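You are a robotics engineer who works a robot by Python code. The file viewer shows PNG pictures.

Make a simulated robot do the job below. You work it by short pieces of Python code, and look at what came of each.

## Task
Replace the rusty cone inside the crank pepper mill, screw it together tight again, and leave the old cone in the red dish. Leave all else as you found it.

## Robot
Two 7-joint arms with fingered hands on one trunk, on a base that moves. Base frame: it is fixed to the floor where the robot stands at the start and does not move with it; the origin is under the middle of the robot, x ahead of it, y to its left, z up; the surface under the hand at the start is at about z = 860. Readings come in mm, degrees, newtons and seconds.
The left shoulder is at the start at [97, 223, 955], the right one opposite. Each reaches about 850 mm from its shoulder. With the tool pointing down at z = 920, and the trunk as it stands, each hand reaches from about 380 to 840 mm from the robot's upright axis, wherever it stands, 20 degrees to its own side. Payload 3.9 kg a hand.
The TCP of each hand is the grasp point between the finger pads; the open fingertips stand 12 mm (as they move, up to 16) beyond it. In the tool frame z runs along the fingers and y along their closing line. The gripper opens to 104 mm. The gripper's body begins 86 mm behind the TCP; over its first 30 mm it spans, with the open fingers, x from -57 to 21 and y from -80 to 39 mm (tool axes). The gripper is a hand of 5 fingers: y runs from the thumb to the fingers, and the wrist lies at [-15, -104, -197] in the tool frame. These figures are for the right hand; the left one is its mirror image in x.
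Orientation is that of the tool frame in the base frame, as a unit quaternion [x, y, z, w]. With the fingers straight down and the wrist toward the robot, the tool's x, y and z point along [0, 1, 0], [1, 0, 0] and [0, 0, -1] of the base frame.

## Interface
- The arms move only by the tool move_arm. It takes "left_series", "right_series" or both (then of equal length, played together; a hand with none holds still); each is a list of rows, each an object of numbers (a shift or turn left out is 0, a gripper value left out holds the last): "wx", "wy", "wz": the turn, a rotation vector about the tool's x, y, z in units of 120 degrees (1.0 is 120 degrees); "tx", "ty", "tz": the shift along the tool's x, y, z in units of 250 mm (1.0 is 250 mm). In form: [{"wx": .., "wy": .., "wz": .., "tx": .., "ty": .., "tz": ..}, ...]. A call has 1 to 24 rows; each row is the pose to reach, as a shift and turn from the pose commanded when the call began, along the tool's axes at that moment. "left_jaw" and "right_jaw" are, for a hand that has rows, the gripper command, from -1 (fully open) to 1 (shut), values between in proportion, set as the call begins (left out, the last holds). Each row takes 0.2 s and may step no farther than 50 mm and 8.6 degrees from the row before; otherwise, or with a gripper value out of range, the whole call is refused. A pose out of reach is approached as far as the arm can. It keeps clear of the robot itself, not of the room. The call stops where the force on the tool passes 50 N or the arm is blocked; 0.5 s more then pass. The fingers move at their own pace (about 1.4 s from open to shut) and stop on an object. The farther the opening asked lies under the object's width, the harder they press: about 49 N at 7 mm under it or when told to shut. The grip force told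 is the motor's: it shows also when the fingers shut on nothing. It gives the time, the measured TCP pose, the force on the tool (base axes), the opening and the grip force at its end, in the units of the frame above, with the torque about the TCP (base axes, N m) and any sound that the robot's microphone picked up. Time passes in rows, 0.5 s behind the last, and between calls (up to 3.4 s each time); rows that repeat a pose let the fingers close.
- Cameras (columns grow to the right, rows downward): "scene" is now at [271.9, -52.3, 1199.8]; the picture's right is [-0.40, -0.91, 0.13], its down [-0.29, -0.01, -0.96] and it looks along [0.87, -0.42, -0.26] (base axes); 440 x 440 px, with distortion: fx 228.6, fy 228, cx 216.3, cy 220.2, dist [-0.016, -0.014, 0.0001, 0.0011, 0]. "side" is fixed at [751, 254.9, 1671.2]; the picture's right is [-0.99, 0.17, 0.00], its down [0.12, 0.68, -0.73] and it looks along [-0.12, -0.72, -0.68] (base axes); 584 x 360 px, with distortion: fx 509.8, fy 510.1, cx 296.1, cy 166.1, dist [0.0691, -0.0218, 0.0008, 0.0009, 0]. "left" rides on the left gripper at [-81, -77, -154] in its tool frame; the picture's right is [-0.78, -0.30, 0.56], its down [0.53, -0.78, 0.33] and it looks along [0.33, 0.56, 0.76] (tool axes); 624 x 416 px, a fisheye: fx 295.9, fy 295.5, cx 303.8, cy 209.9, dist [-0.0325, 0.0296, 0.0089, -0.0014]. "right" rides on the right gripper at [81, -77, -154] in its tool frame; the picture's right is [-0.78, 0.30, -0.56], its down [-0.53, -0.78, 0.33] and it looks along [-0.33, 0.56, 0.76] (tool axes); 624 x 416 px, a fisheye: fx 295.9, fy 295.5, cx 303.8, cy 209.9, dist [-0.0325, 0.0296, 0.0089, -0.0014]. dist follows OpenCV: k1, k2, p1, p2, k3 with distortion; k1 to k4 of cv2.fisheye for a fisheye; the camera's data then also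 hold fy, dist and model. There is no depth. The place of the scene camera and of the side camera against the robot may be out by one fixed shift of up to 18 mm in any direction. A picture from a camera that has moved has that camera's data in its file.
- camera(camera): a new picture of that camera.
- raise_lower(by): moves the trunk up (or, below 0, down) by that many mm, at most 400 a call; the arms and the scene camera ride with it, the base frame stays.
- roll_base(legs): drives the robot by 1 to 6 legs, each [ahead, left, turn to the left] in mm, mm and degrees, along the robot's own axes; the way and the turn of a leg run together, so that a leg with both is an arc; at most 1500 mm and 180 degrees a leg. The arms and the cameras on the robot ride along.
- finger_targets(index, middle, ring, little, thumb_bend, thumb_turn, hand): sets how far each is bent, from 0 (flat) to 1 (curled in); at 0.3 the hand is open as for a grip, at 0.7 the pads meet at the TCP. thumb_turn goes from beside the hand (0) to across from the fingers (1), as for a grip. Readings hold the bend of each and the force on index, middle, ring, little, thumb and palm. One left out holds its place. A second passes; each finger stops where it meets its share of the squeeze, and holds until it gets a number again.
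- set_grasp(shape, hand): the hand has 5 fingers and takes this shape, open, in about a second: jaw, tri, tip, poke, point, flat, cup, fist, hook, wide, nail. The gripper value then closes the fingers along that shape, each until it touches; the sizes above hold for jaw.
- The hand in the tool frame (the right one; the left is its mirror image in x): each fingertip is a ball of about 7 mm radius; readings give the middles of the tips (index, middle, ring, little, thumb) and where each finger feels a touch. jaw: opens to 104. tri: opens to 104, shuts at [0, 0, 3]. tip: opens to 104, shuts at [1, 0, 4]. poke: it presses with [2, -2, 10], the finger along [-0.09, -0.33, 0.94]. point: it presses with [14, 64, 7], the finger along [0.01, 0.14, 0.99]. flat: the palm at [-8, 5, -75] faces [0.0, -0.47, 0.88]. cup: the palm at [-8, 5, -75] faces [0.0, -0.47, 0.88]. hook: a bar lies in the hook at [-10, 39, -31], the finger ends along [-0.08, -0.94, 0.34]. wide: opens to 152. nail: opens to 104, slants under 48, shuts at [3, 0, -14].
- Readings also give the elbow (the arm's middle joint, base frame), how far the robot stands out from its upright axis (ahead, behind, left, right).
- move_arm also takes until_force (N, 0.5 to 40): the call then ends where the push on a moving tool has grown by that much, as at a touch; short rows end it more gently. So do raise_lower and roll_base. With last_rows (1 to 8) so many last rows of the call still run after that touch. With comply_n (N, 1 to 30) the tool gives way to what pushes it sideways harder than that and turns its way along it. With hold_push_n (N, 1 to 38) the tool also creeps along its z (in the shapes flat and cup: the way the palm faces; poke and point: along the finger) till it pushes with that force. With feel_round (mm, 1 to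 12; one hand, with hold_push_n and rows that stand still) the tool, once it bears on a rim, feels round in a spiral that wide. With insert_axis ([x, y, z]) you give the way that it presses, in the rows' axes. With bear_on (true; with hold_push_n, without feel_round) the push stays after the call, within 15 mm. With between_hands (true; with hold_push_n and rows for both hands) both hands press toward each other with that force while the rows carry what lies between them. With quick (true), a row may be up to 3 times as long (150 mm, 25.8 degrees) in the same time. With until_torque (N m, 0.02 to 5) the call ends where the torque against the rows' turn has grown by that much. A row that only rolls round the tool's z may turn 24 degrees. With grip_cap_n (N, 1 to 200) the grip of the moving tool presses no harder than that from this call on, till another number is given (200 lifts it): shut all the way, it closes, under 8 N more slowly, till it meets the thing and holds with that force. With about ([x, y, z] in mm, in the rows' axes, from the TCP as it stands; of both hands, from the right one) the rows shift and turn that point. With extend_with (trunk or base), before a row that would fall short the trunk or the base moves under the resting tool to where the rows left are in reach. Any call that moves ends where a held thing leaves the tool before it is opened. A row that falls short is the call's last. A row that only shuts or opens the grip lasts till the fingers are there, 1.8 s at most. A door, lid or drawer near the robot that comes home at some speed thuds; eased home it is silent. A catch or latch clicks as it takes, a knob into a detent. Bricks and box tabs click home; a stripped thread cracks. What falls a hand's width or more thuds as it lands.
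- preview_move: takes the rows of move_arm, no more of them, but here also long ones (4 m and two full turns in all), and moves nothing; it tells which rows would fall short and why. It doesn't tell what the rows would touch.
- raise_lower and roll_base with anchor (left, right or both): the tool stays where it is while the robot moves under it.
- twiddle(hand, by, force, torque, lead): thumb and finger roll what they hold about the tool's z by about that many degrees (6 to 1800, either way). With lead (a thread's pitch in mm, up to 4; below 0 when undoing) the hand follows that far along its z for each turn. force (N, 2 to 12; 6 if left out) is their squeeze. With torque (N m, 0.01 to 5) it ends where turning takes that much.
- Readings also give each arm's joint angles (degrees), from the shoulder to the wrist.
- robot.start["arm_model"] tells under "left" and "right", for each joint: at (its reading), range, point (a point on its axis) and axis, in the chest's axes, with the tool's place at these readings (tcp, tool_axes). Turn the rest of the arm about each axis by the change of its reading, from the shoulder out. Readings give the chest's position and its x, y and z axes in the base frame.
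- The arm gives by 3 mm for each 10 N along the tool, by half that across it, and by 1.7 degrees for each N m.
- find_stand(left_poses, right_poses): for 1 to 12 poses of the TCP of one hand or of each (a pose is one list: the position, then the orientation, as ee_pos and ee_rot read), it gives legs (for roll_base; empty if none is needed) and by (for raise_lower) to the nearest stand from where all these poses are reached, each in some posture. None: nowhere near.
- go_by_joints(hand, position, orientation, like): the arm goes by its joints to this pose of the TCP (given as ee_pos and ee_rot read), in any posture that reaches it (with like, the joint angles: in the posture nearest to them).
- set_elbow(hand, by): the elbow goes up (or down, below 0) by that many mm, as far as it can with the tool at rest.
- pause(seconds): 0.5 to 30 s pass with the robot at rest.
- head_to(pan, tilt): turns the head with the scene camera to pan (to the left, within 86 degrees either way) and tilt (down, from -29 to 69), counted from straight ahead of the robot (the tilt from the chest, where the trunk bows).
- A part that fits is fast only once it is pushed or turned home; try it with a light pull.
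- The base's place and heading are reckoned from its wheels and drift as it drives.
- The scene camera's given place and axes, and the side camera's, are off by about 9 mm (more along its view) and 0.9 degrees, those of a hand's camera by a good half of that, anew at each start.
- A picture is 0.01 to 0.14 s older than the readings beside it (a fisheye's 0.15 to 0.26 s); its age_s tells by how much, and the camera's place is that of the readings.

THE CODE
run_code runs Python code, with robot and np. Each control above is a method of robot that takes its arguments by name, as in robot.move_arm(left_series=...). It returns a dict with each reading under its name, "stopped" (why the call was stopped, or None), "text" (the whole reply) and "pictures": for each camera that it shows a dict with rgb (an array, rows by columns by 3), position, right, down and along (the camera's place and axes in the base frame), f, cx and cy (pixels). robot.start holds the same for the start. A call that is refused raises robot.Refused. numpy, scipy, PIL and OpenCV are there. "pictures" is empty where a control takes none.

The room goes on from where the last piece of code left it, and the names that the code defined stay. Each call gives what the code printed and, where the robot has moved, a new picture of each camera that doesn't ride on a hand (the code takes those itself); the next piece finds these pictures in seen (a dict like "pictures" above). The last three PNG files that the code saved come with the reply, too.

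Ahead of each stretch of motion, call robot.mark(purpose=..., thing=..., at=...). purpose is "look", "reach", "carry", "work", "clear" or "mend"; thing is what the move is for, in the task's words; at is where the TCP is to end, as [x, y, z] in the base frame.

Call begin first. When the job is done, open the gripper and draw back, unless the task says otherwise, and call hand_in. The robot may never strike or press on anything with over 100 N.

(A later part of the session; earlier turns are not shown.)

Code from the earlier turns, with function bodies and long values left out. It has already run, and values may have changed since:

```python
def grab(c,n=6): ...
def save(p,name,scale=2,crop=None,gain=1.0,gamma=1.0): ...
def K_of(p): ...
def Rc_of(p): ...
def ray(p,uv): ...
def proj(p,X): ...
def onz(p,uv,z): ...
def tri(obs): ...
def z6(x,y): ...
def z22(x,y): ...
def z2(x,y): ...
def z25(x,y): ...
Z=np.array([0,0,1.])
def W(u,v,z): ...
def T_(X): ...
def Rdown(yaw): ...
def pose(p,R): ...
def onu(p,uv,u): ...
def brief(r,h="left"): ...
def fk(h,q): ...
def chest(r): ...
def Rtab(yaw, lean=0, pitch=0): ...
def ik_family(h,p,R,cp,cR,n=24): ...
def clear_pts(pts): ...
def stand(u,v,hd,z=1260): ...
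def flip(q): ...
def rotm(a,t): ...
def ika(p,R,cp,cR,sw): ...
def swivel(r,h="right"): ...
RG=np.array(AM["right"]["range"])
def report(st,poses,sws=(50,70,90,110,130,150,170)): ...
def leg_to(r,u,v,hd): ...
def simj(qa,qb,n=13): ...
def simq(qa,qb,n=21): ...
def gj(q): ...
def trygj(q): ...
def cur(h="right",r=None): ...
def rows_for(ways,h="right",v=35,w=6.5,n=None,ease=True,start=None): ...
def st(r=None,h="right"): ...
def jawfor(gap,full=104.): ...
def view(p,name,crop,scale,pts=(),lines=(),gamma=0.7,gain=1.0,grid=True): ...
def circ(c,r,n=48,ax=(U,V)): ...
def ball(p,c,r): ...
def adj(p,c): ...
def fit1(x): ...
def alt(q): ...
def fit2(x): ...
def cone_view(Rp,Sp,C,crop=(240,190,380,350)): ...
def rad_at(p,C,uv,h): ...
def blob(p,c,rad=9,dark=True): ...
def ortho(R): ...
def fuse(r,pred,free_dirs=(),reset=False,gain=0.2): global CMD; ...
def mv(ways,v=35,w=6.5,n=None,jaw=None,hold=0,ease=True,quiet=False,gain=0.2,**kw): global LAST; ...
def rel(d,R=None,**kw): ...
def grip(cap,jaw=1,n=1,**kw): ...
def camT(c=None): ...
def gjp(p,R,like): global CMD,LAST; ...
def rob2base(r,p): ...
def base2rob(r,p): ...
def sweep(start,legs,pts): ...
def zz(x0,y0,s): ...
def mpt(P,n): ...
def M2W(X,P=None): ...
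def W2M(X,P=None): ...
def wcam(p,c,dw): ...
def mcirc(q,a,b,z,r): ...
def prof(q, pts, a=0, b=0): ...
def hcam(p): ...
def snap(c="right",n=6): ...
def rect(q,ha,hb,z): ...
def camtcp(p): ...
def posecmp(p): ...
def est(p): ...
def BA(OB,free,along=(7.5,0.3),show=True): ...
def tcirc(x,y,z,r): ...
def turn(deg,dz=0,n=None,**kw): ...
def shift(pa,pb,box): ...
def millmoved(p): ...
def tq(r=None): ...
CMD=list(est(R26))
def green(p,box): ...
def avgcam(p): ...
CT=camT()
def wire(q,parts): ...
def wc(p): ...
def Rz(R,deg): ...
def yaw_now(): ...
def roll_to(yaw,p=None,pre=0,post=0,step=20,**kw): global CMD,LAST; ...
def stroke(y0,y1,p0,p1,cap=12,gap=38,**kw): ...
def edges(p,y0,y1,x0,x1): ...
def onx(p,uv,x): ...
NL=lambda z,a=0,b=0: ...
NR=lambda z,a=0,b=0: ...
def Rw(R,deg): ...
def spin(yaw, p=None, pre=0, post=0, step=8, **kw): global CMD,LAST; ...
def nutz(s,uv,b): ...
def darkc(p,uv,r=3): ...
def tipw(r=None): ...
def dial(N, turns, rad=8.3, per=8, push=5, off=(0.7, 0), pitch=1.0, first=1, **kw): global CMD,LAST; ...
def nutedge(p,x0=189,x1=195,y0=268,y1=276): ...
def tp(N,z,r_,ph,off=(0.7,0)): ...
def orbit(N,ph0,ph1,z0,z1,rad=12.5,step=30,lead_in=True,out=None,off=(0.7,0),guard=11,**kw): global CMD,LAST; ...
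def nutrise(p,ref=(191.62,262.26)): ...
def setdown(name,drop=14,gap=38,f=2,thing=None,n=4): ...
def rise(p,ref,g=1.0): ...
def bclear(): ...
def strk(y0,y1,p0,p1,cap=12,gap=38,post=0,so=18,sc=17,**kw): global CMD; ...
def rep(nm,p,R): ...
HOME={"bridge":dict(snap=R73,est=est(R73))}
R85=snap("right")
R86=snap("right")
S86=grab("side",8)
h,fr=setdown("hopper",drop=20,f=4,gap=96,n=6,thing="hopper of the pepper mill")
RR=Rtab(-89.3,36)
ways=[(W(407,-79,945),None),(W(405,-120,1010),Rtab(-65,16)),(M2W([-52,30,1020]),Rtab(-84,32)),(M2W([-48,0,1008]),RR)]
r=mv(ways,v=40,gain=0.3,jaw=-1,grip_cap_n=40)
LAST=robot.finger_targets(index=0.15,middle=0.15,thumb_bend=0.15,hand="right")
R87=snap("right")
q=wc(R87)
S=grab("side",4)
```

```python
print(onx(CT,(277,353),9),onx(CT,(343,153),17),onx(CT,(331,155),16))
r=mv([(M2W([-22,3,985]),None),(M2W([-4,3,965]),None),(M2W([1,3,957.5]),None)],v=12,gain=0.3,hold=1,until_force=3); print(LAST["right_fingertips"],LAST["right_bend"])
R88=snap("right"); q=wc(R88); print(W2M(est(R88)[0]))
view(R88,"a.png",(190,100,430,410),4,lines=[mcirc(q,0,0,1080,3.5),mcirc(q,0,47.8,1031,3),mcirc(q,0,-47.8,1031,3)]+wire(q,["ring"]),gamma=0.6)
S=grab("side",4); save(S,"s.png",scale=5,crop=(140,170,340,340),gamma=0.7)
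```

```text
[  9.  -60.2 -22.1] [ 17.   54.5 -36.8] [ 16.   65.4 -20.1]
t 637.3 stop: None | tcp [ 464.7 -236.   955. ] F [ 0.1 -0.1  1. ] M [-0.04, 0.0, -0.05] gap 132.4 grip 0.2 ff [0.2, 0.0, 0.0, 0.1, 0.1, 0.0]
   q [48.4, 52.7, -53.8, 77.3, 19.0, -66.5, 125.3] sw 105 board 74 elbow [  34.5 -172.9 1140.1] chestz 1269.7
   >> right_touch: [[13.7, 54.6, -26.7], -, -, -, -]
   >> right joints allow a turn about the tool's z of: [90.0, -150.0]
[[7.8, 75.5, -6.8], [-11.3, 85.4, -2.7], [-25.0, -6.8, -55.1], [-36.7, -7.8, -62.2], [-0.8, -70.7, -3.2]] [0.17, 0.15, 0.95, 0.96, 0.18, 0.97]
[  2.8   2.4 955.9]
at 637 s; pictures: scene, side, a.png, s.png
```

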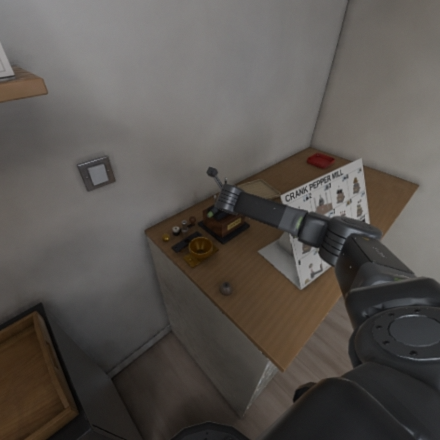

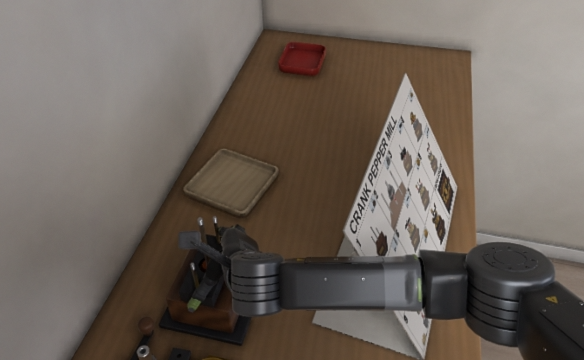

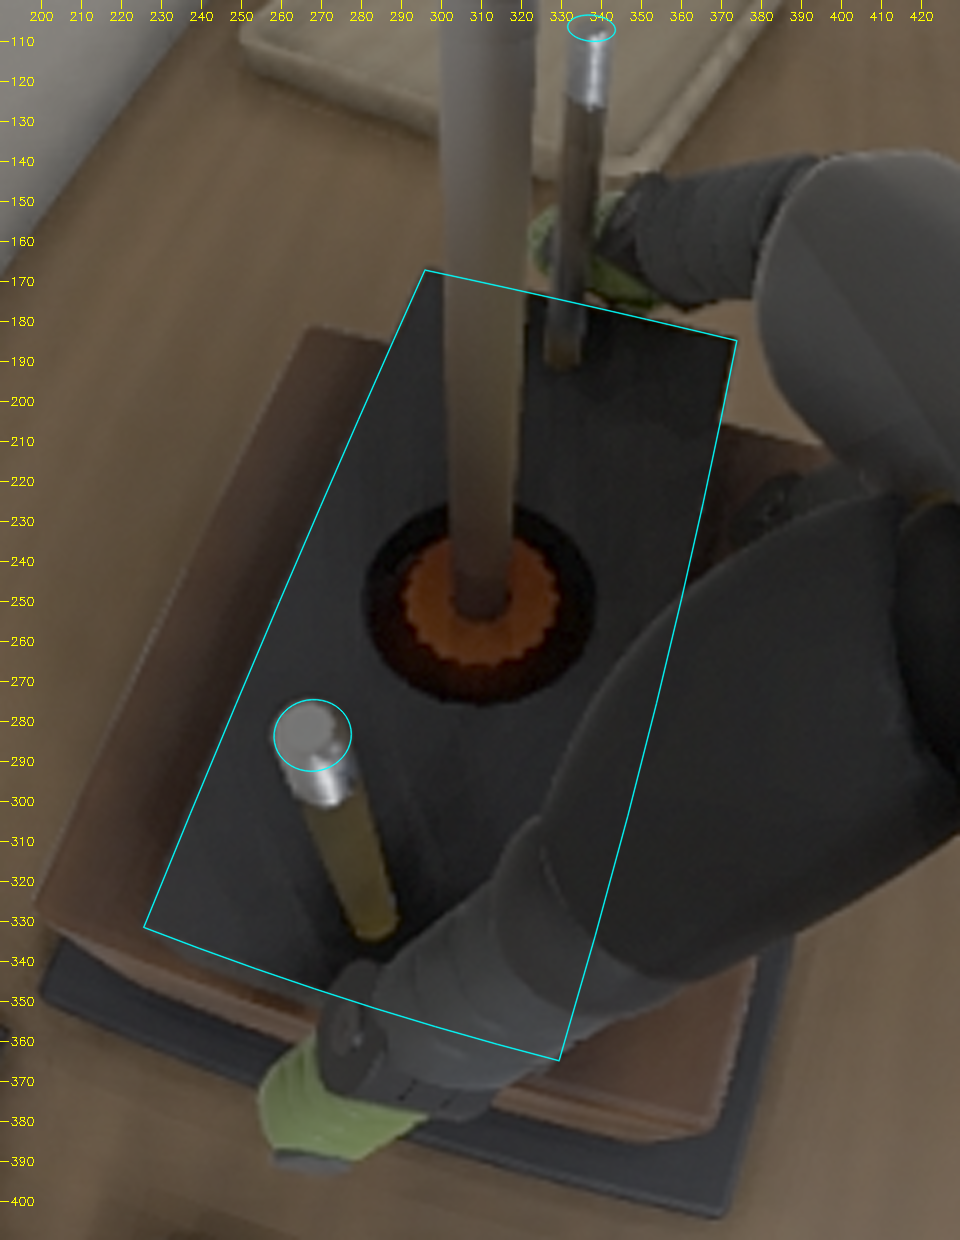

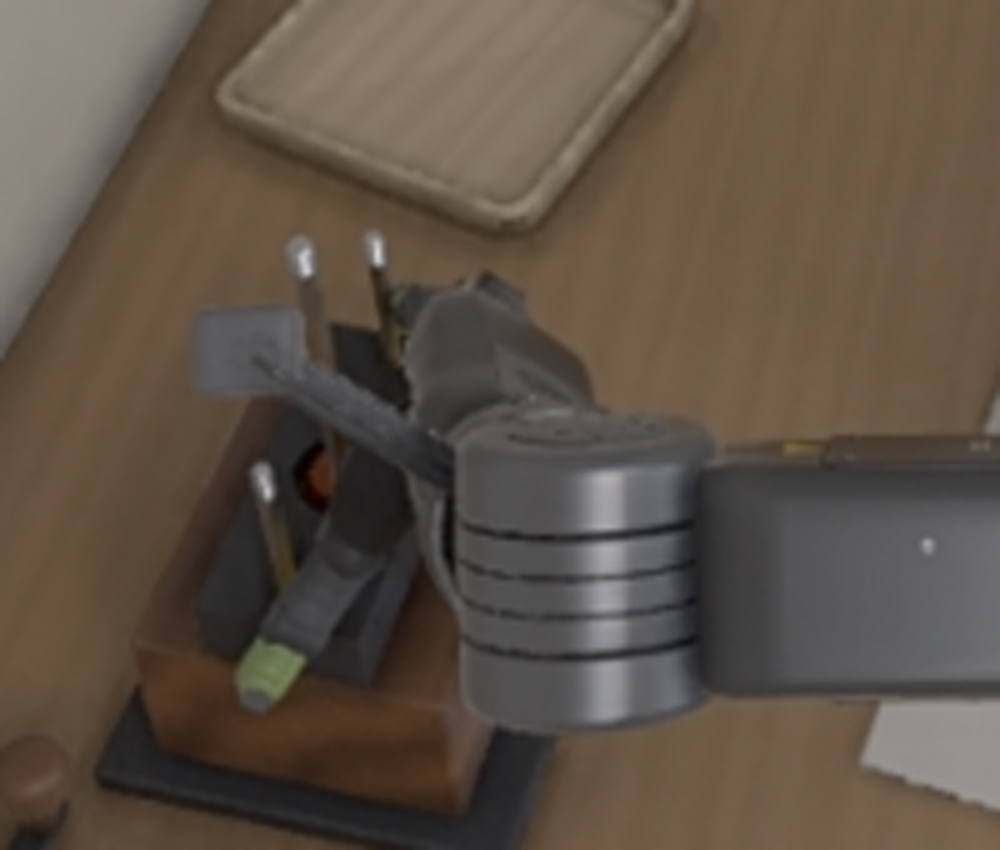

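```python
cp,cR=chest(LAST)
def rep(nm,p,R,sws=(70,85,100,115,130,145),full=False):
    s=""
    for sw in sws:
        o=ika(p,R,cp,cR,sw)
        if o is None: s="far"; d=0; break
        q,pts,d=o; q=flip(q); m=np.minimum(q-RG[:,0],RG[:,1]-q); s+=" | %3d/%3d(j%d)"%(clear_pts(pts),m.min(),m.argmin()+1)
        if full and sw==115: qq=q
    print("%-14s"%nm,int(d),s,(qq.round(0) if full and d else ""))
print(RG.T)
for l in (-45,-55,-62):
    R=Rtab(0.7,l)
    rep("E %d"%l,M2W([6,8,960]),R,full=True); rep("   mid",M2W([6,8,1040]),R); rep("   up",M2W([6,8,1115]),R,full=True); rep("   tab",W(305,-130,878),R,full=True); rep("   onhop",W(413,-70,924),R,full=True)
for l,d in ((15,-8),(10,-14)):
    R=Rtab(0.7,l); rep("F %d"%l,M2W([0,d,965]),R,sws=(40,55,70,85,100))
for l in (50,55):
    R=Rtab(-89.3,l); rep("cone mill",M2W([0,0,950]),R,full=True); rep("cone up",M2W([0,0,1100]),R,full=True); rep("cone new",W(246,-44,870),R,full=True); rep("cone old",W(250,-130,870),R,full=True); rep("cone old2",W(320,-60,870),R,full=True)
    for y in (-75,-60,-45): rep("cone new y%d"%y,W(246,-44,870),Rtab(y,l),full=True)
```

```text
[[ -66.  -23. -147.    2. -164. -115. -172.]
 [ 170.  147.  147.  144.  164.  115.  172.]]
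E -45          529  |  96/ 34(j3) |  89/ 57(j3) |  90/ 56(j6) |  97/ 53(j6) | 108/ 52(j6) | 125/ 52(j6) [ 48.  45. -47.  73.  10. -61.   8.]
   mid         510  | 131/ 29(j3) | 115/ 53(j3) | 103/ 49(j6) |  99/ 45(j6) | 106/ 43(j6) | 120/ 42(j6) 
   up          504  | 181/ 24(j3) | 161/ 48(j3) | 141/ 44(j6) | 124/ 39(j6) | 118/ 36(j6) | 125/ 34(j6) [ 65.  50. -51.  81.  24. -75.  -1.]
   tab         398  | 152/ 31(j3) | 153/ 34(j4) | 160/ 34(j4) | 170/ 34(j4) | 185/ 34(j4) | 193/ 34(j4) [ 13.  49. -37. 109.  -9. -76.  24.]
   onhop       455  | 160/ 29(j3) | 149/ 35(j6) | 148/ 32(j6) | 156/ 31(j6) | 173/ 32(j6) | 202/ 35(j6) [ 42.  39. -58.  95.  -0. -83.  25.]
E -55          528  | 106/ 35(j3) | 101/ 53(j6) | 102/ 52(j6) | 110/ 51(j6) | 123/ 52(j6) | 142/ 50(j2) [ 46.  42. -49.  74.  -2. -63.  10.]
   mid         506  | 130/ 30(j3) | 115/ 48(j6) | 107/ 45(j6) | 110/ 44(j6) | 120/ 43(j6) | 137/ 44(j6) 
   up          496  | 173/ 26(j3) | 153/ 45(j6) | 134/ 41(j6) | 122/ 38(j6) | 123/ 36(j6) | 136/ 36(j6) [ 62.  48. -50.  84.  12. -77.  -1.]
   tab         408  | 152/ 28(j6) | 155/ 29(j6) | 163/ 31(j6) | 177/ 34(j6) | 194/ 37(j4) | 213/ 37(j4) [ 15.  47. -44. 107. -20. -80.  24.]
   onhop       465  | 162/ 29(j3) | 151/ 28(j6) | 150/ 27(j6) | 160/ 28(j6) | 180/ 30(j6) | 211/ 35(j6) [ 42.  36. -61.  92. -10. -87.  24.]
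E -62          531  | 112/ 35(j3) | 108/ 49(j6) | 110/ 49(j6) | 118/ 50(j6) | 132/ 52(j6) | 152/ 49(j2) [ 45.  41. -50.  73. -10. -64.  11.]
   mid         505  | 129/ 31(j3) | 115/ 45(j6) | 111/ 43(j6) | 116/ 43(j6) | 127/ 44(j6) | 146/ 46(j6) 
   up          492  | 167/ 27(j3) | 147/ 42(j6) | 130/ 39(j6) | 122/ 37(j6) | 128/ 37(j6) | 143/ 39(j6) [ 59.  47. -51.  85.   4. -77.  -2.]
   tab         419  | 151/ 22(j6) | 155/ 23(j6) | 164/ 26(j6) | 179/ 31(j6) | 199/ 37(j6) | 222/ 39(j4) [ 16.  45. -48. 104. -27. -83.  24.]
   onhop       474  | 163/ 25(j6) | 153/ 23(j6) | 153/ 23(j6) | 163/ 26(j6) | 184/ 29(j6) | 217/ 35(j6) [ 42.  34. -64.  90. -16. -89.  22.]
F 15           626  |  57/-14(j5) |  53/  2(j5) |  49/ 19(j5) |  45/ 19(j4) |  41/ 19(j4) 
F 10           618  |  67/-10(j5) |  61/  7(j5) |  55/ 25(j5) |  48/ 28(j4) |  41/ 28(j4) 
cone mill      506  |  66/  2(j7) |  65/ 14(j7) |  67/ 26(j7) |  74/ 38(j7) |  84/ 50(j7) |  96/ 55(j2) [ 31.  50. -35.  81.   2. -56. 133.]
cone up        467  | 120/ 14(j7) | 113/ 26(j7) | 103/ 37(j7) |  96/ 43(j6) |  94/ 41(j6) |  97/ 39(j6) [ 45.  58. -36.  92.  18. -71. 124.]
cone new       342  | 184/  9(j7) | 200/ -3(j7) | 218/  0(j7) | 237/ 12(j7) | 237/ 22(j4) | 237/ 22(j4) [ -5.  49. -42. 122. -29. -84. 160.]
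cone old       363  | 151/ -1(j7) | 151/ -1(j7) | 151/ 11(j7) | 151/ 24(j7) | 151/ 26(j4) | 151/ 26(j4) [-21.  45. -12. 117. -25. -64. 147.]
cone old2      389  | 162/  6(j7) | 169/ -6(j7) | 181/  3(j7) | 197/ 15(j7) | 217/ 27(j7) | 228/ 32(j4) [  9.  47. -45. 111. -21. -81. 157.]
cone new y-75  339  | 203/ -4(j7) | 205/  1(j7) | 205/ 13(j7) | 205/ 21(j4) | 205/ 21(j4) | 205/ 21(j4) [-22.  46. -21. 122. -29. -60. 145.]
cone new y-60  349  | 168/ -1(j7) | 168/ 13(j7) | 168/ 23(j4) | 168/ 23(j4) | 168/ 23(j4) | 168/ 23(j4) [-30.  41.  -4. 120. -15. -36. 121.]
cone new y-45  372  | 130/  2(j7) | 130/ 27(j7) | 130/ 28(j4) | 130/ 28(j4) | 130/ 28(j4) | 130/ 28(j4) [-31.  39.   6. 115.  27. -23.  74.]
cone mill      505  |  65/ -5(j7) |  64/  7(j7) |  67/ 19(j7) |  74/ 32(j7) |  84/ 45(j7) |  96/ 54(j2) [ 28.  49. -33.  81.  -3. -52. 139.]
cone up        460  | 109/  7(j7) | 103/ 19(j7) |  95/ 31(j7) |  91/ 43(j7) |  90/ 45(j6) |  95/ 44(j6) [ 41.  58. -33.  94.  14. -67. 128.]
cone new       349  | 185/ 13(j7) | 203/  0(j7) | 222/ -4(j7) | 237/  7(j7) | 237/ 18(j7) | 237/ 23(j4) [ -8.  49. -42. 120. -35. -81. 165.]
cone old       370  | 151/  2(j7) | 151/ -6(j7) | 151/  6(j7) | 151/ 18(j7) | 151/ 28(j4) | 151/ 28(j4) [-23.  43. -12. 116. -31. -60. 153.]
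cone old2      394  | 162/ 10(j7) | 170/ -2(j7) | 183/ -1(j7) | 200/ 10(j7) | 220/ 21(j7) | 227/ 32(j7) [  6.  47. -45. 110. -27. -78. 162.]
cone new y-75  347  | 202/  0(j7) | 202/ -3(j7) | 202/  8(j7) | 202/ 20(j7) | 202/ 23(j4) | 202/ 23(j4) [-25.  44. -19. 121. -36. -55. 151.]
cone new y-60  359  | 164/ -7(j7) | 164/  5(j7) | 164/ 22(j7) | 164/ 26(j4) | 164/ 26(j4) | 164/ 26(j4) [-32.  39.  -3. 118. -20. -29. 127.]
cone new y-45  384  | 124/ -5(j7) | 124/ 12(j7) | 124/ 31(j4) | 124/ 31(j4) | 124/ 31(j4) | 124/ 31(j4) [-32.  37.   7. 112.  37. -17.  66.]
at 637 s; pictures: none, as the robot has not moved
```

```python
RE=Rtab(0.7,-58)
robot.mark(purpose="mend",thing="ring block of the pepper mill",at=M2W([6,8,957.7]).tolist())
w1=[(M2W([-20,3,978]),None),(M2W([-50,10,1012]),Rtab(-84,30))]
r=mv(w1,v=25,gain=0.3)
LAST=robot.set_grasp(shape="jaw",hand="right")
w2=[(M2W([-62,60,1040]),Rtab(-50,-2)),(M2W([-35,95,1040]),Rtab(-20,-34)),(M2W([6,92,1020]),Rtab(-3,-53)),(M2W([6,50,992]),RE)]
print(robot.preview_move(right_series=rows_for(w2,"right",40,7.2,None,True,start=tuple(CMD)))["text"])
r=mv(w2,v=40,w=7.2,gain=0.3,jaw=jawfor(84),hold=1); print(LAST["right_fingertips"])
R89=snap("right"); q=wc(R89); print(W2M(est(R89)[0]))
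view(R89,"a.png",(200,110,500,400),4,lines=[mcirc(q,0,0,1080,3.5),mcirc(q,0,47.8,1030,3),mcirc(q,0,-47.8,1030,3)]+wire(q,["ring","box"]),gamma=0.6)
S=grab("side",4); save(S,"s.png",scale=4,crop=(100,160,400,360),gamma=0.7)
C=grab("scene",6); view(C,"c.png",(160,160,260,260),9,gamma=0.7)
```

```text
t 638.7 stop: None | tcp [ 412.1 -227.6 1013.2] F [-0.4  0.2  0.5] M [-0.01, 0.0, 0.01] gap 137.0 grip 0.1 ff [0.1, 0.1, 0.1, 0.0, 0.0, 0.1]
   q [49.5, 63.9, -52.6, 93.1, 29.2, -74.3, 117.6] sw 102 board 84 elbow [  -8.2 -206.5 1176.8] chestz 1269.9
   >> right joints allow a turn about the tool's z of: [120.0, -70.0]
every row is in reach
right fingertips at the last pose, as now bent (base frame): [[893.0, -250.0, 984.0], [889.0, -260.0, 998.0], [881.0, -264.0, 1013.0], [880.0, -257.0, 1035.0], [781.0, -207.0, 989.0]]
t 644.6 stop: None | tcp [ 466.  -187.6  990.4] F [-0.5 -0.6 -0.2] M [0.03, 0.0, 0.0] gap 84.3 grip 0.0 ff [0.0, 0.0, 0.0, 0.0, 0.1, 0.0]
   q [69.0, 46.8, -86.8, 81.3, 9.5, -72.6, 28.2] sw 89 board 125 elbow [  94.7 -153.2 1188.9] chestz 1270.1
   >> right joints allow a turn about the tool's z of: [100.0, -100.0]
[[5.9, 49.1, 4.3], [-10.2, 48.7, 4.0], [-27.1, 50.5, -0.3], [-43.8, 50.5, -15.0], [0.0, -50.0, 2.9]]
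[  5.7  50.6 989.4]
at 645 s; pictures: scene, side, a.png, s.png, c.png
```

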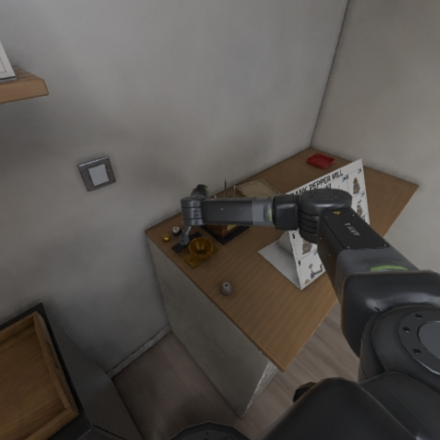

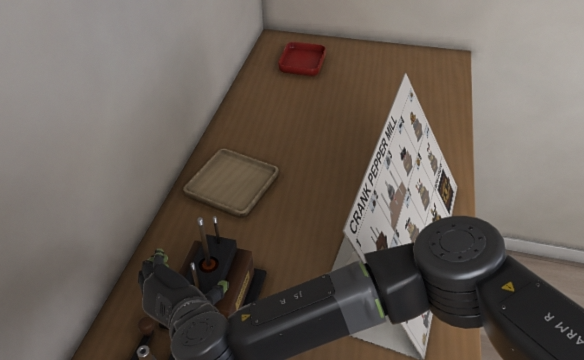

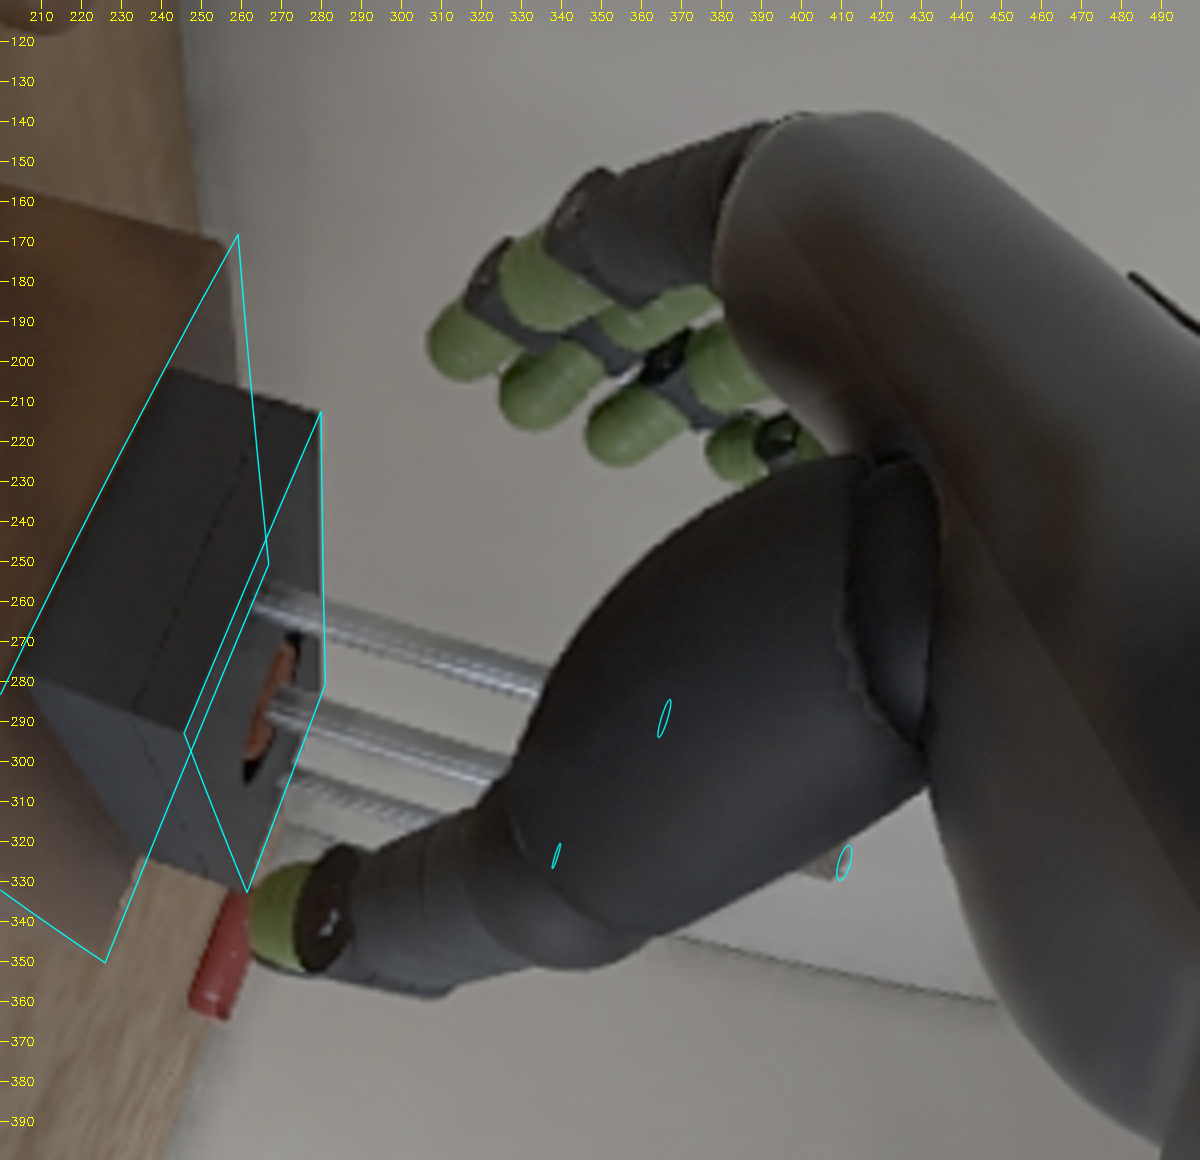

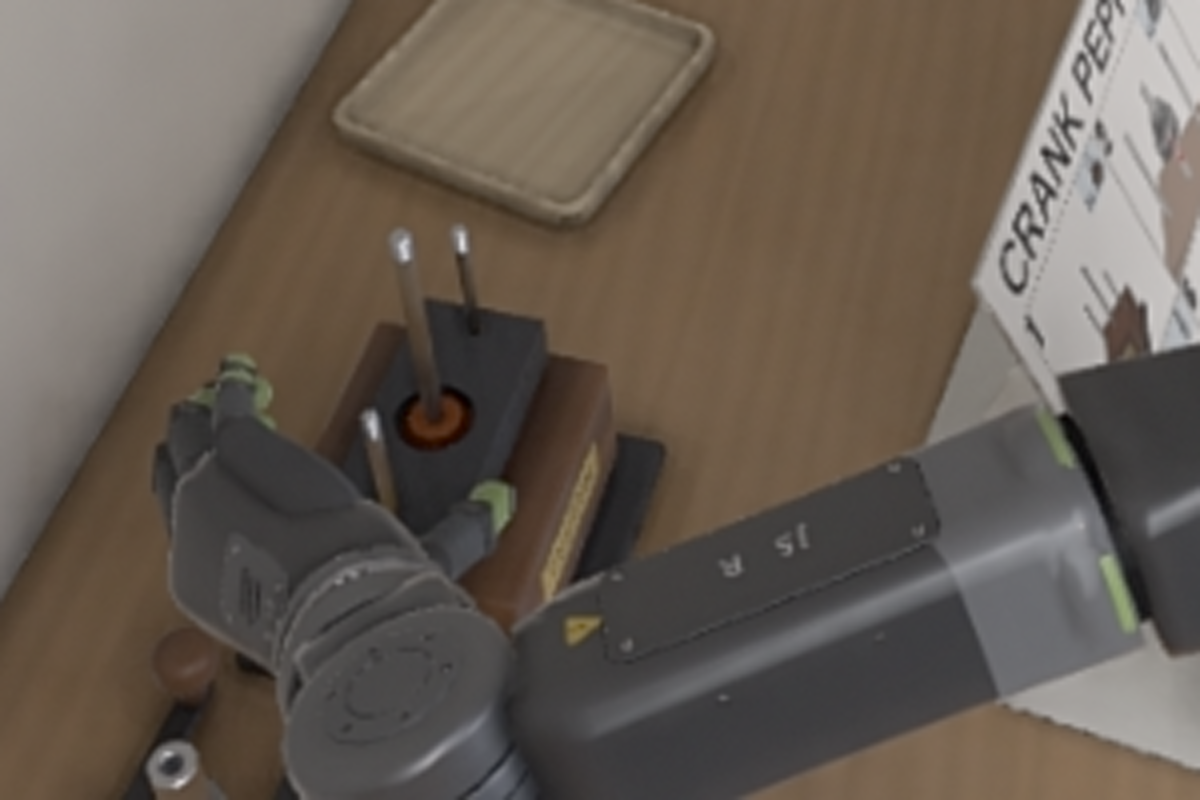

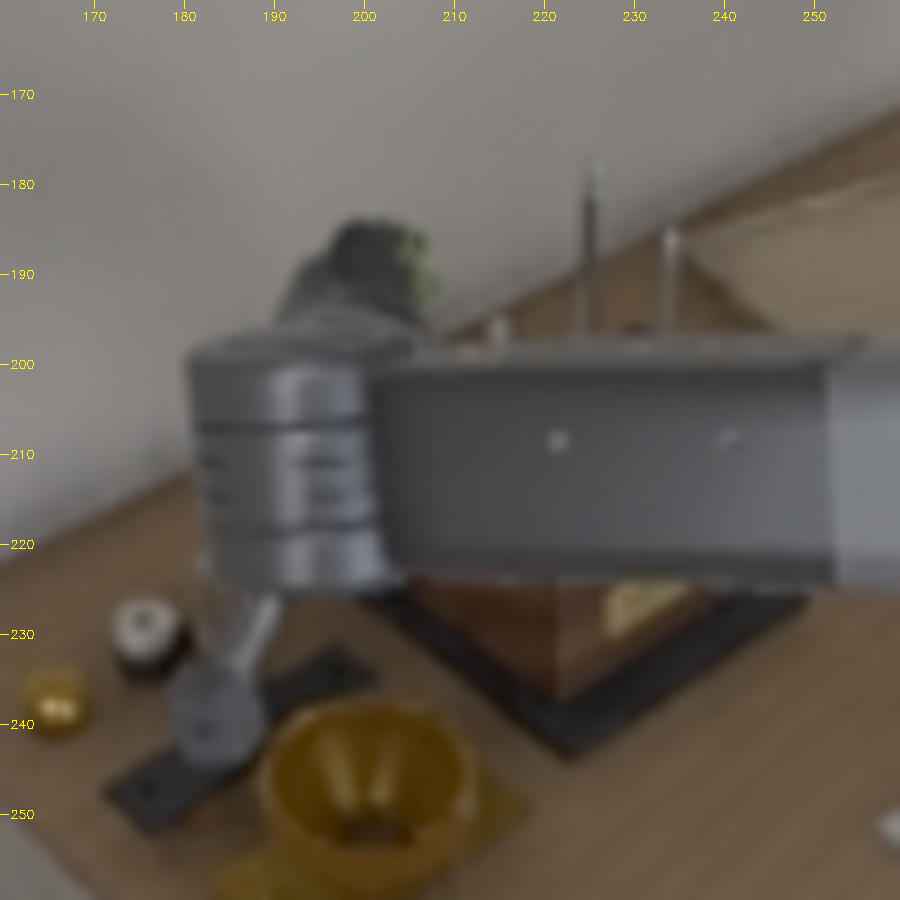

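```python
r=mv([(M2W([6,22,969]),None),(M2W([6,9,959.5]),None)],v=9,gain=0.3,hold=1,until_force=2.5,jaw=jawfor(78)); print(LAST["right_fingertips"])
R90=snap("right"); q=wc(R90); print(W2M(est(R90)[0]))
p_,R_=est(R90); print(np.array([W2M(p_+R_@np.array(t)) for t in LAST["right_fingertips"]]))
view(R90,"a.png",(220,130,460,400),4.5,lines=wire(q,["ring","box"]),gamma=0.6)
S=grab("side",4); save(S,"s.png",scale=5,crop=(120,190,340,360),gamma=0.7)
```

```text
t 647.1 stop: None | tcp [ 468.4 -230.   957.9] F [0.2 0.1 0.4] M [-0.02, -0.03, 0.04] gap 76.0 grip 0.1 ff [0.0, 0.0, 0.0, 0.0, 0.1, 0.2]
   q [65.9, 47.5, -86.7, 73.6, 7.5, -63.9, 29.5] sw 87 board 105 elbow [  87.5 -155.3 1171.6] chestz 1270.1
   >> right joints allow a turn about the tool's z of: [80.0, -80.0]
[[6.2, 46.8, 3.7], [-11.4, 46.7, 3.8], [-26.2, 46.6, 0.1], [-42.4, 44.0, -12.8], [-0.3, -47.6, 3.7]]
[  6.2   8.1 957.9]
[[  53.     8.1  950.5]
 [  53.    -1.2  965.4]
 [  52.9   -5.9  980. ]
 [  50.4   -3.4 1000.5]
 [ -41.4    4.8  956.5]]
at 647 s; pictures: scene, side, a.png, s.png
```

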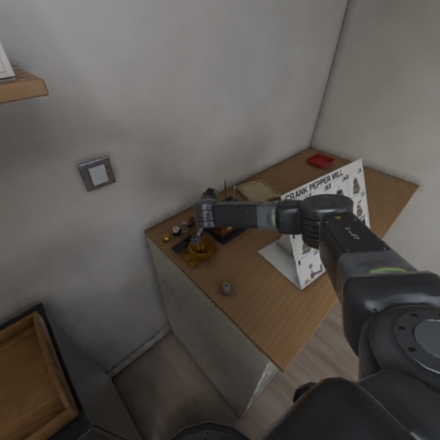

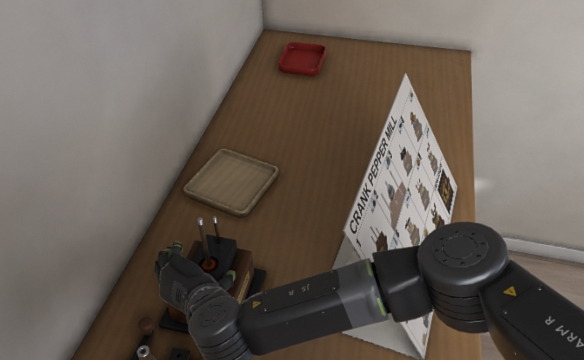

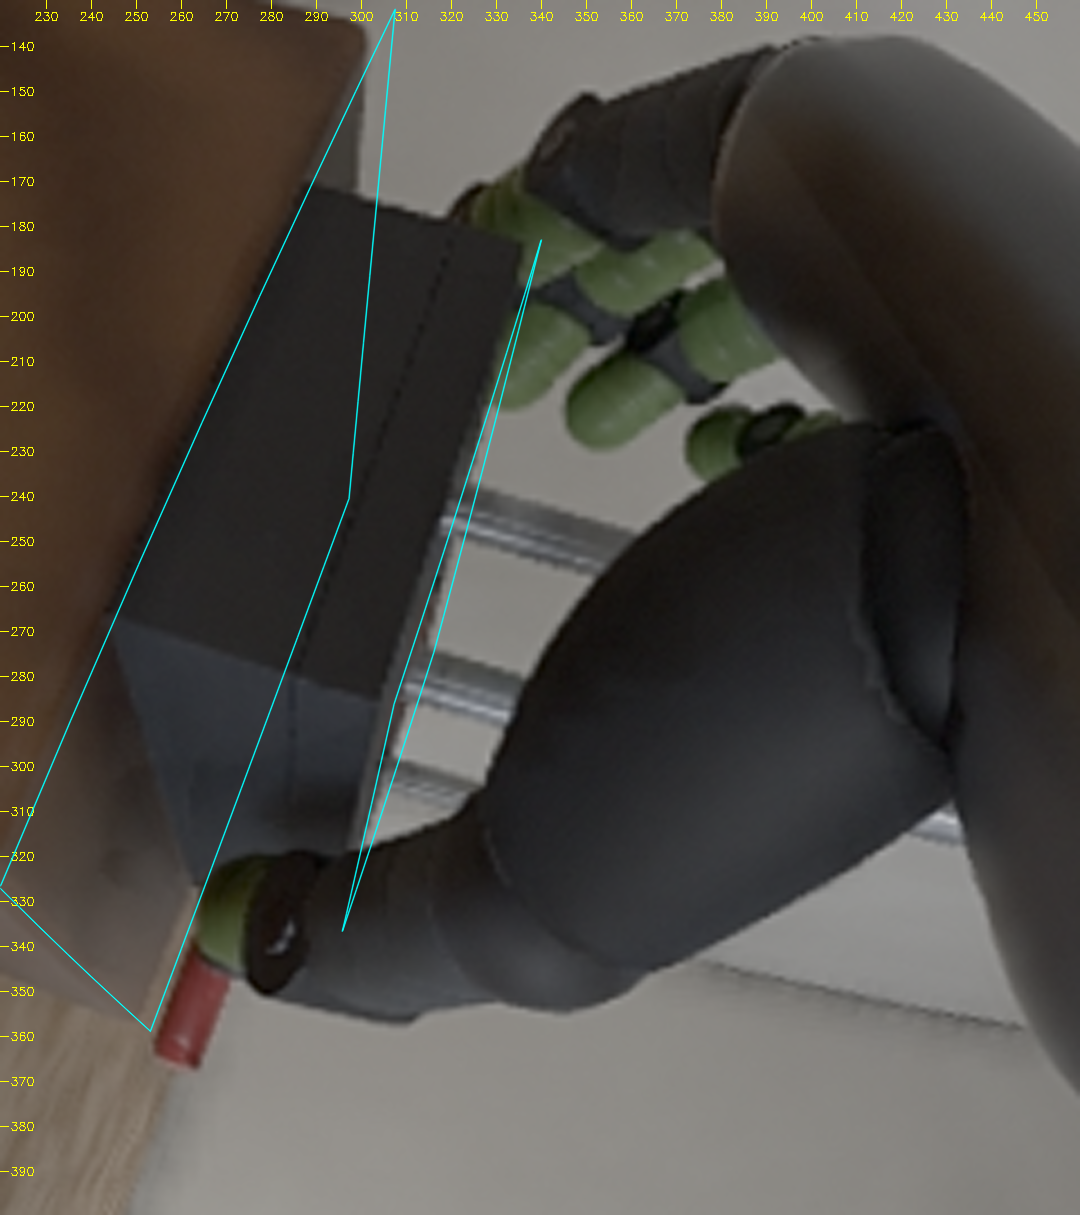

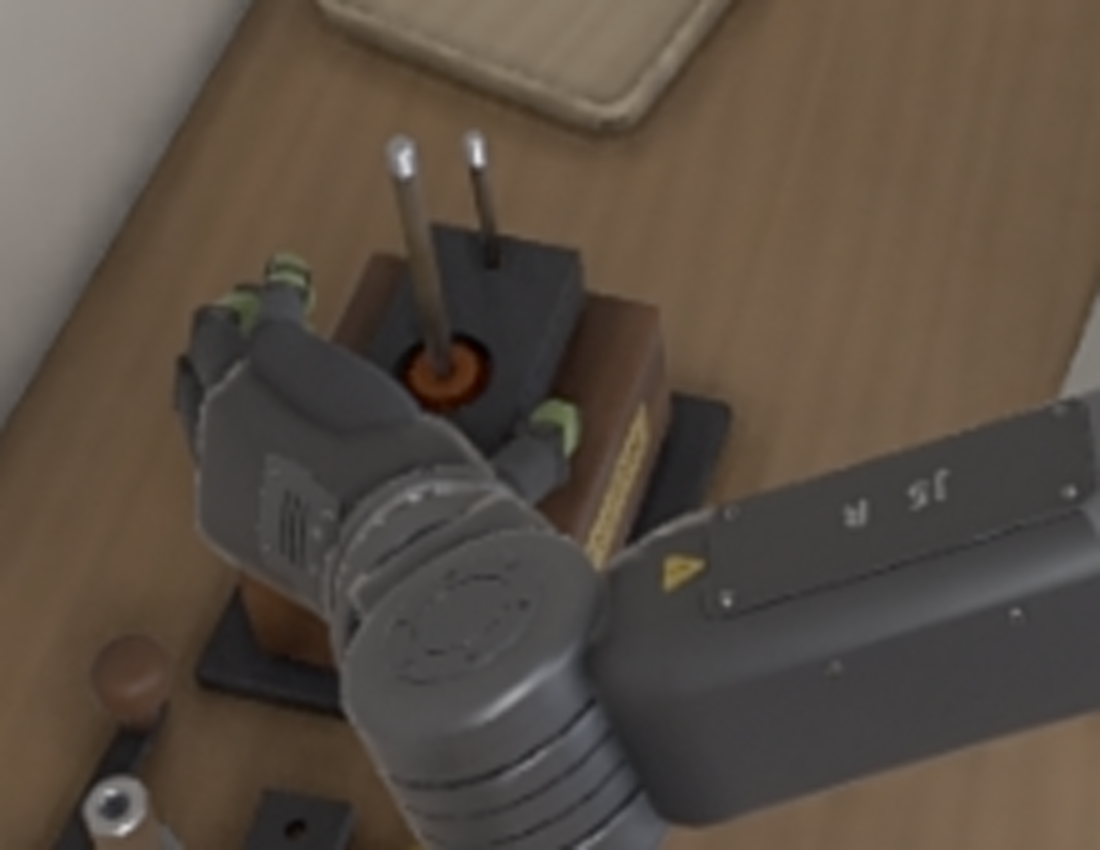

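```python
r=rel([0,0,-3.5],n=2,hold=1,ease=False,until_force=2); print(W2M(cur()[0]))
r=grip(36,n=1); print(LAST["right_fingertips"])
R91=snap("right"); q=wc(R91); print(W2M(est(R91)[0])); HOME["ring"]=dict(snap=R91,est=est(R91))
view(R91,"a.png",(220,130,460,400),4.5,gamma=0.6)
```

```text
t 648.0 stop: None | tcp [ 468.  -230.7  955.4] F [-0.8  0.8 -0.2] M [-0.02, 0.0, 0.0] gap 76.0 grip 0.0 ff [0.0, 0.0, 0.0, 0.0, 0.1, 0.0]
   q [65.6, 47.3, -86.7, 73.3, 7.2, -63.7, 29.9] sw 87 board 105 elbow [  87.2 -156.3 1177.3] chestz 1270.1
   >> right joints allow a turn about the tool's z of: [80.0, -80.0]
[  6.4   7.4 955.4]
t 650.8 stop: None | tcp [ 469.  -229.9  953.9] F [ 1.1  0.3 -0.7] M [0.05, 0.02, 0.1] gap 37.7 grip 36.3 ff [23.8, 12.2, 0.0, 0.0, 34.8, 0.0]
   q [65.6, 47.3, -86.7, 73.4, 7.4, -63.6, 29.7] sw 87 board 106 elbow [  87.2 -156.3 1177.3] chestz 1271.9
   >> right_touch: [[3.4, 21.7, 5.2], [-12.4, 21.7, 4.7], -, -, [-0.4, -34.9, 2.6]]
   >> right joints allow a turn about the tool's z of: [80.0, -80.0]
   tips [2.9, 24.3, 4.4] [-0.3, -38.9, 3.2]
[[2.9, 24.3, 4.4], [-11.9, 25.0, 3.4], [-27.4, 16.3, 1.0], [-43.6, 39.6, -10.8], [-0.3, -38.9, 3.2]]
[  6.8   8.5 954. ]
at 651 s; pictures: scene, side, a.png
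```

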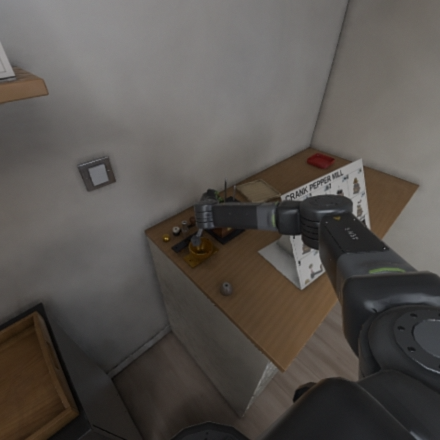

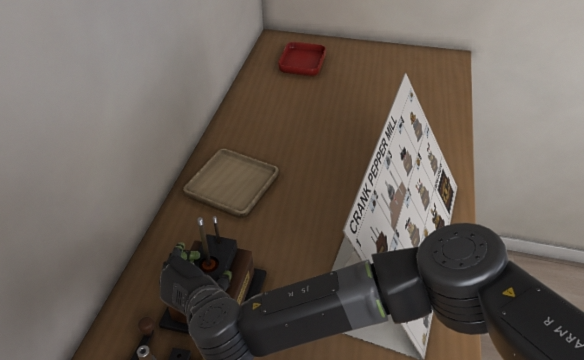

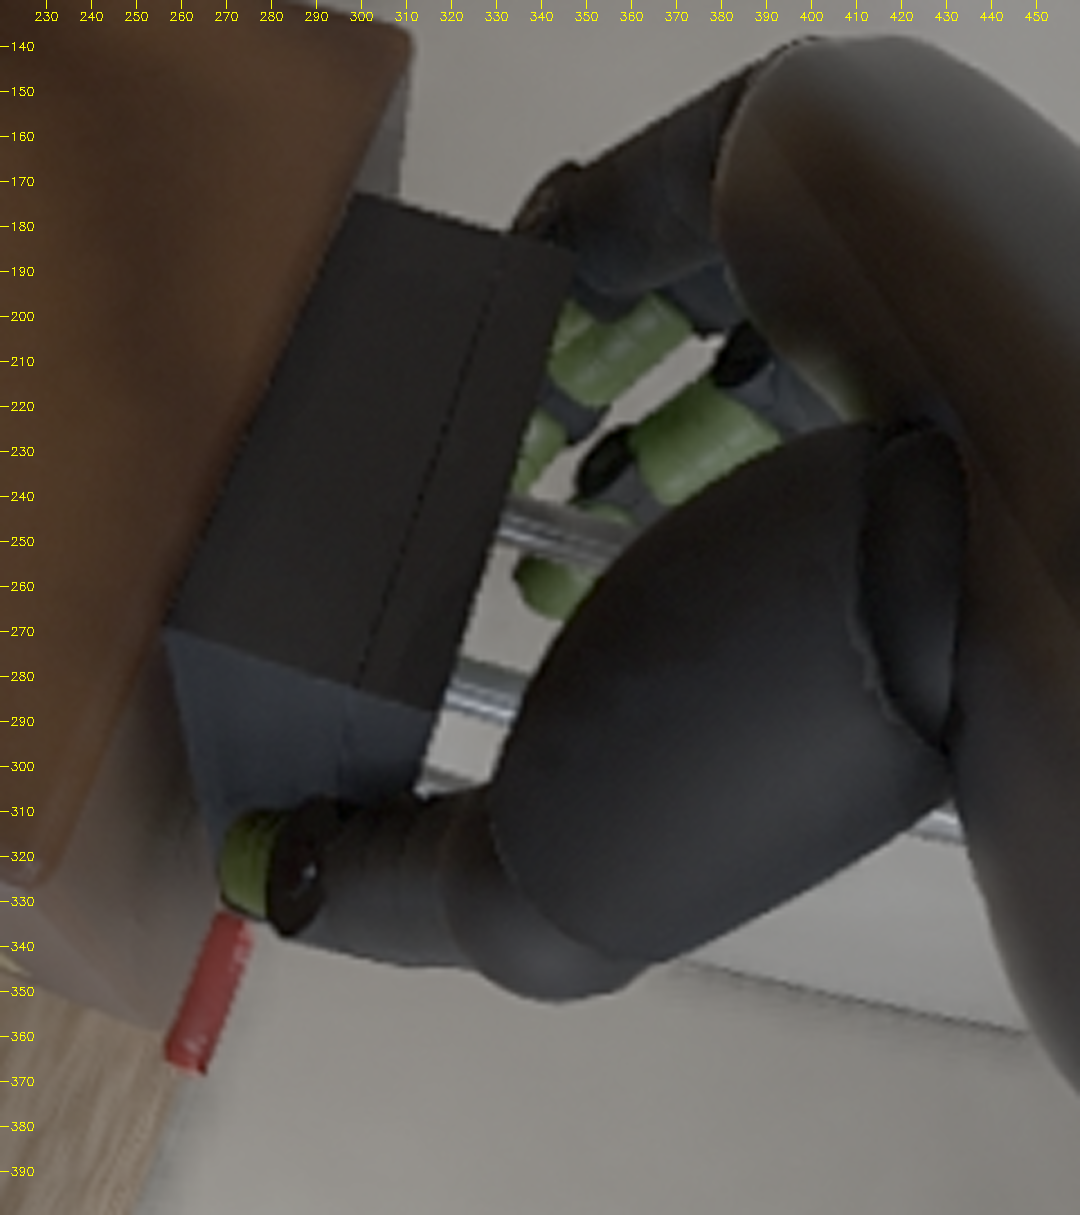

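```python
robot.mark(purpose="carry",thing="ring block of the pepper mill",at=W(305,-130,875).tolist())
print(W2M(CMD[0]))
r=mv([(CMD[0]+Z*36,None)],n=8,ease=False,gain=0,until_force=14); tq()
R92=snap("right"); q=wc(R92); print(W2M(est(R92)[0]))
view(R92,"a.png",(160,130,440,400),4.2,gamma=0.6)
S=grab("side",4); save(S,"s.png",scale=5,crop=(120,190,340,360),gamma=0.7)
```

```text
[  6.2   8.7 955.5]
t 652.4 stop: stopped in row 6 (right hand): the force on the tool changed by as much as was asked; the commanded pose now lies on the row's line, as far along as the tool got | tcp [ 468.2 -232.3  970.3] F [-1.6  0.3  1.5] M [-0.22, -0.32, 0.1] gap 34.4 grip 36.0 ff [23.1, 19.8, 0.1, 0.0, 33.9, 0.0]
   q [66.2, 48.3, -85.5, 75.0, 7.2, -64.7, 29.1] sw 88 board 107 elbow [  85.9 -160.  1181.5] chestz 1271.7
   >> right_touch: [[6.1, 22.1, 5.4], [-11.0, 22.5, 7.4], -, -, [1.3, -34.3, 2.3]]
   >> right joints allow a turn about the tool's z of: [90.0, -90.0]
   >> stopped in row 6 (right hand): the force on the tool changed by as much as was asked; the commanded pose now lies on the row's line, as far along as the tool got
   Mz 0.1 F [-1.6, 0.3, 1.5] gap 34.4 grip 36.0 [23.1, 19.8] 33.9 tips x [5.8, -13.1, 1.0] stopped in row 6 (right hand): the force on the tool changed by as much as was asked; the commanded pose now lies on the row's line, as far along as the tool got []
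[  6.6   6.4 970.2]
at 652 s; pictures: scene, side, a.png, s.png
```

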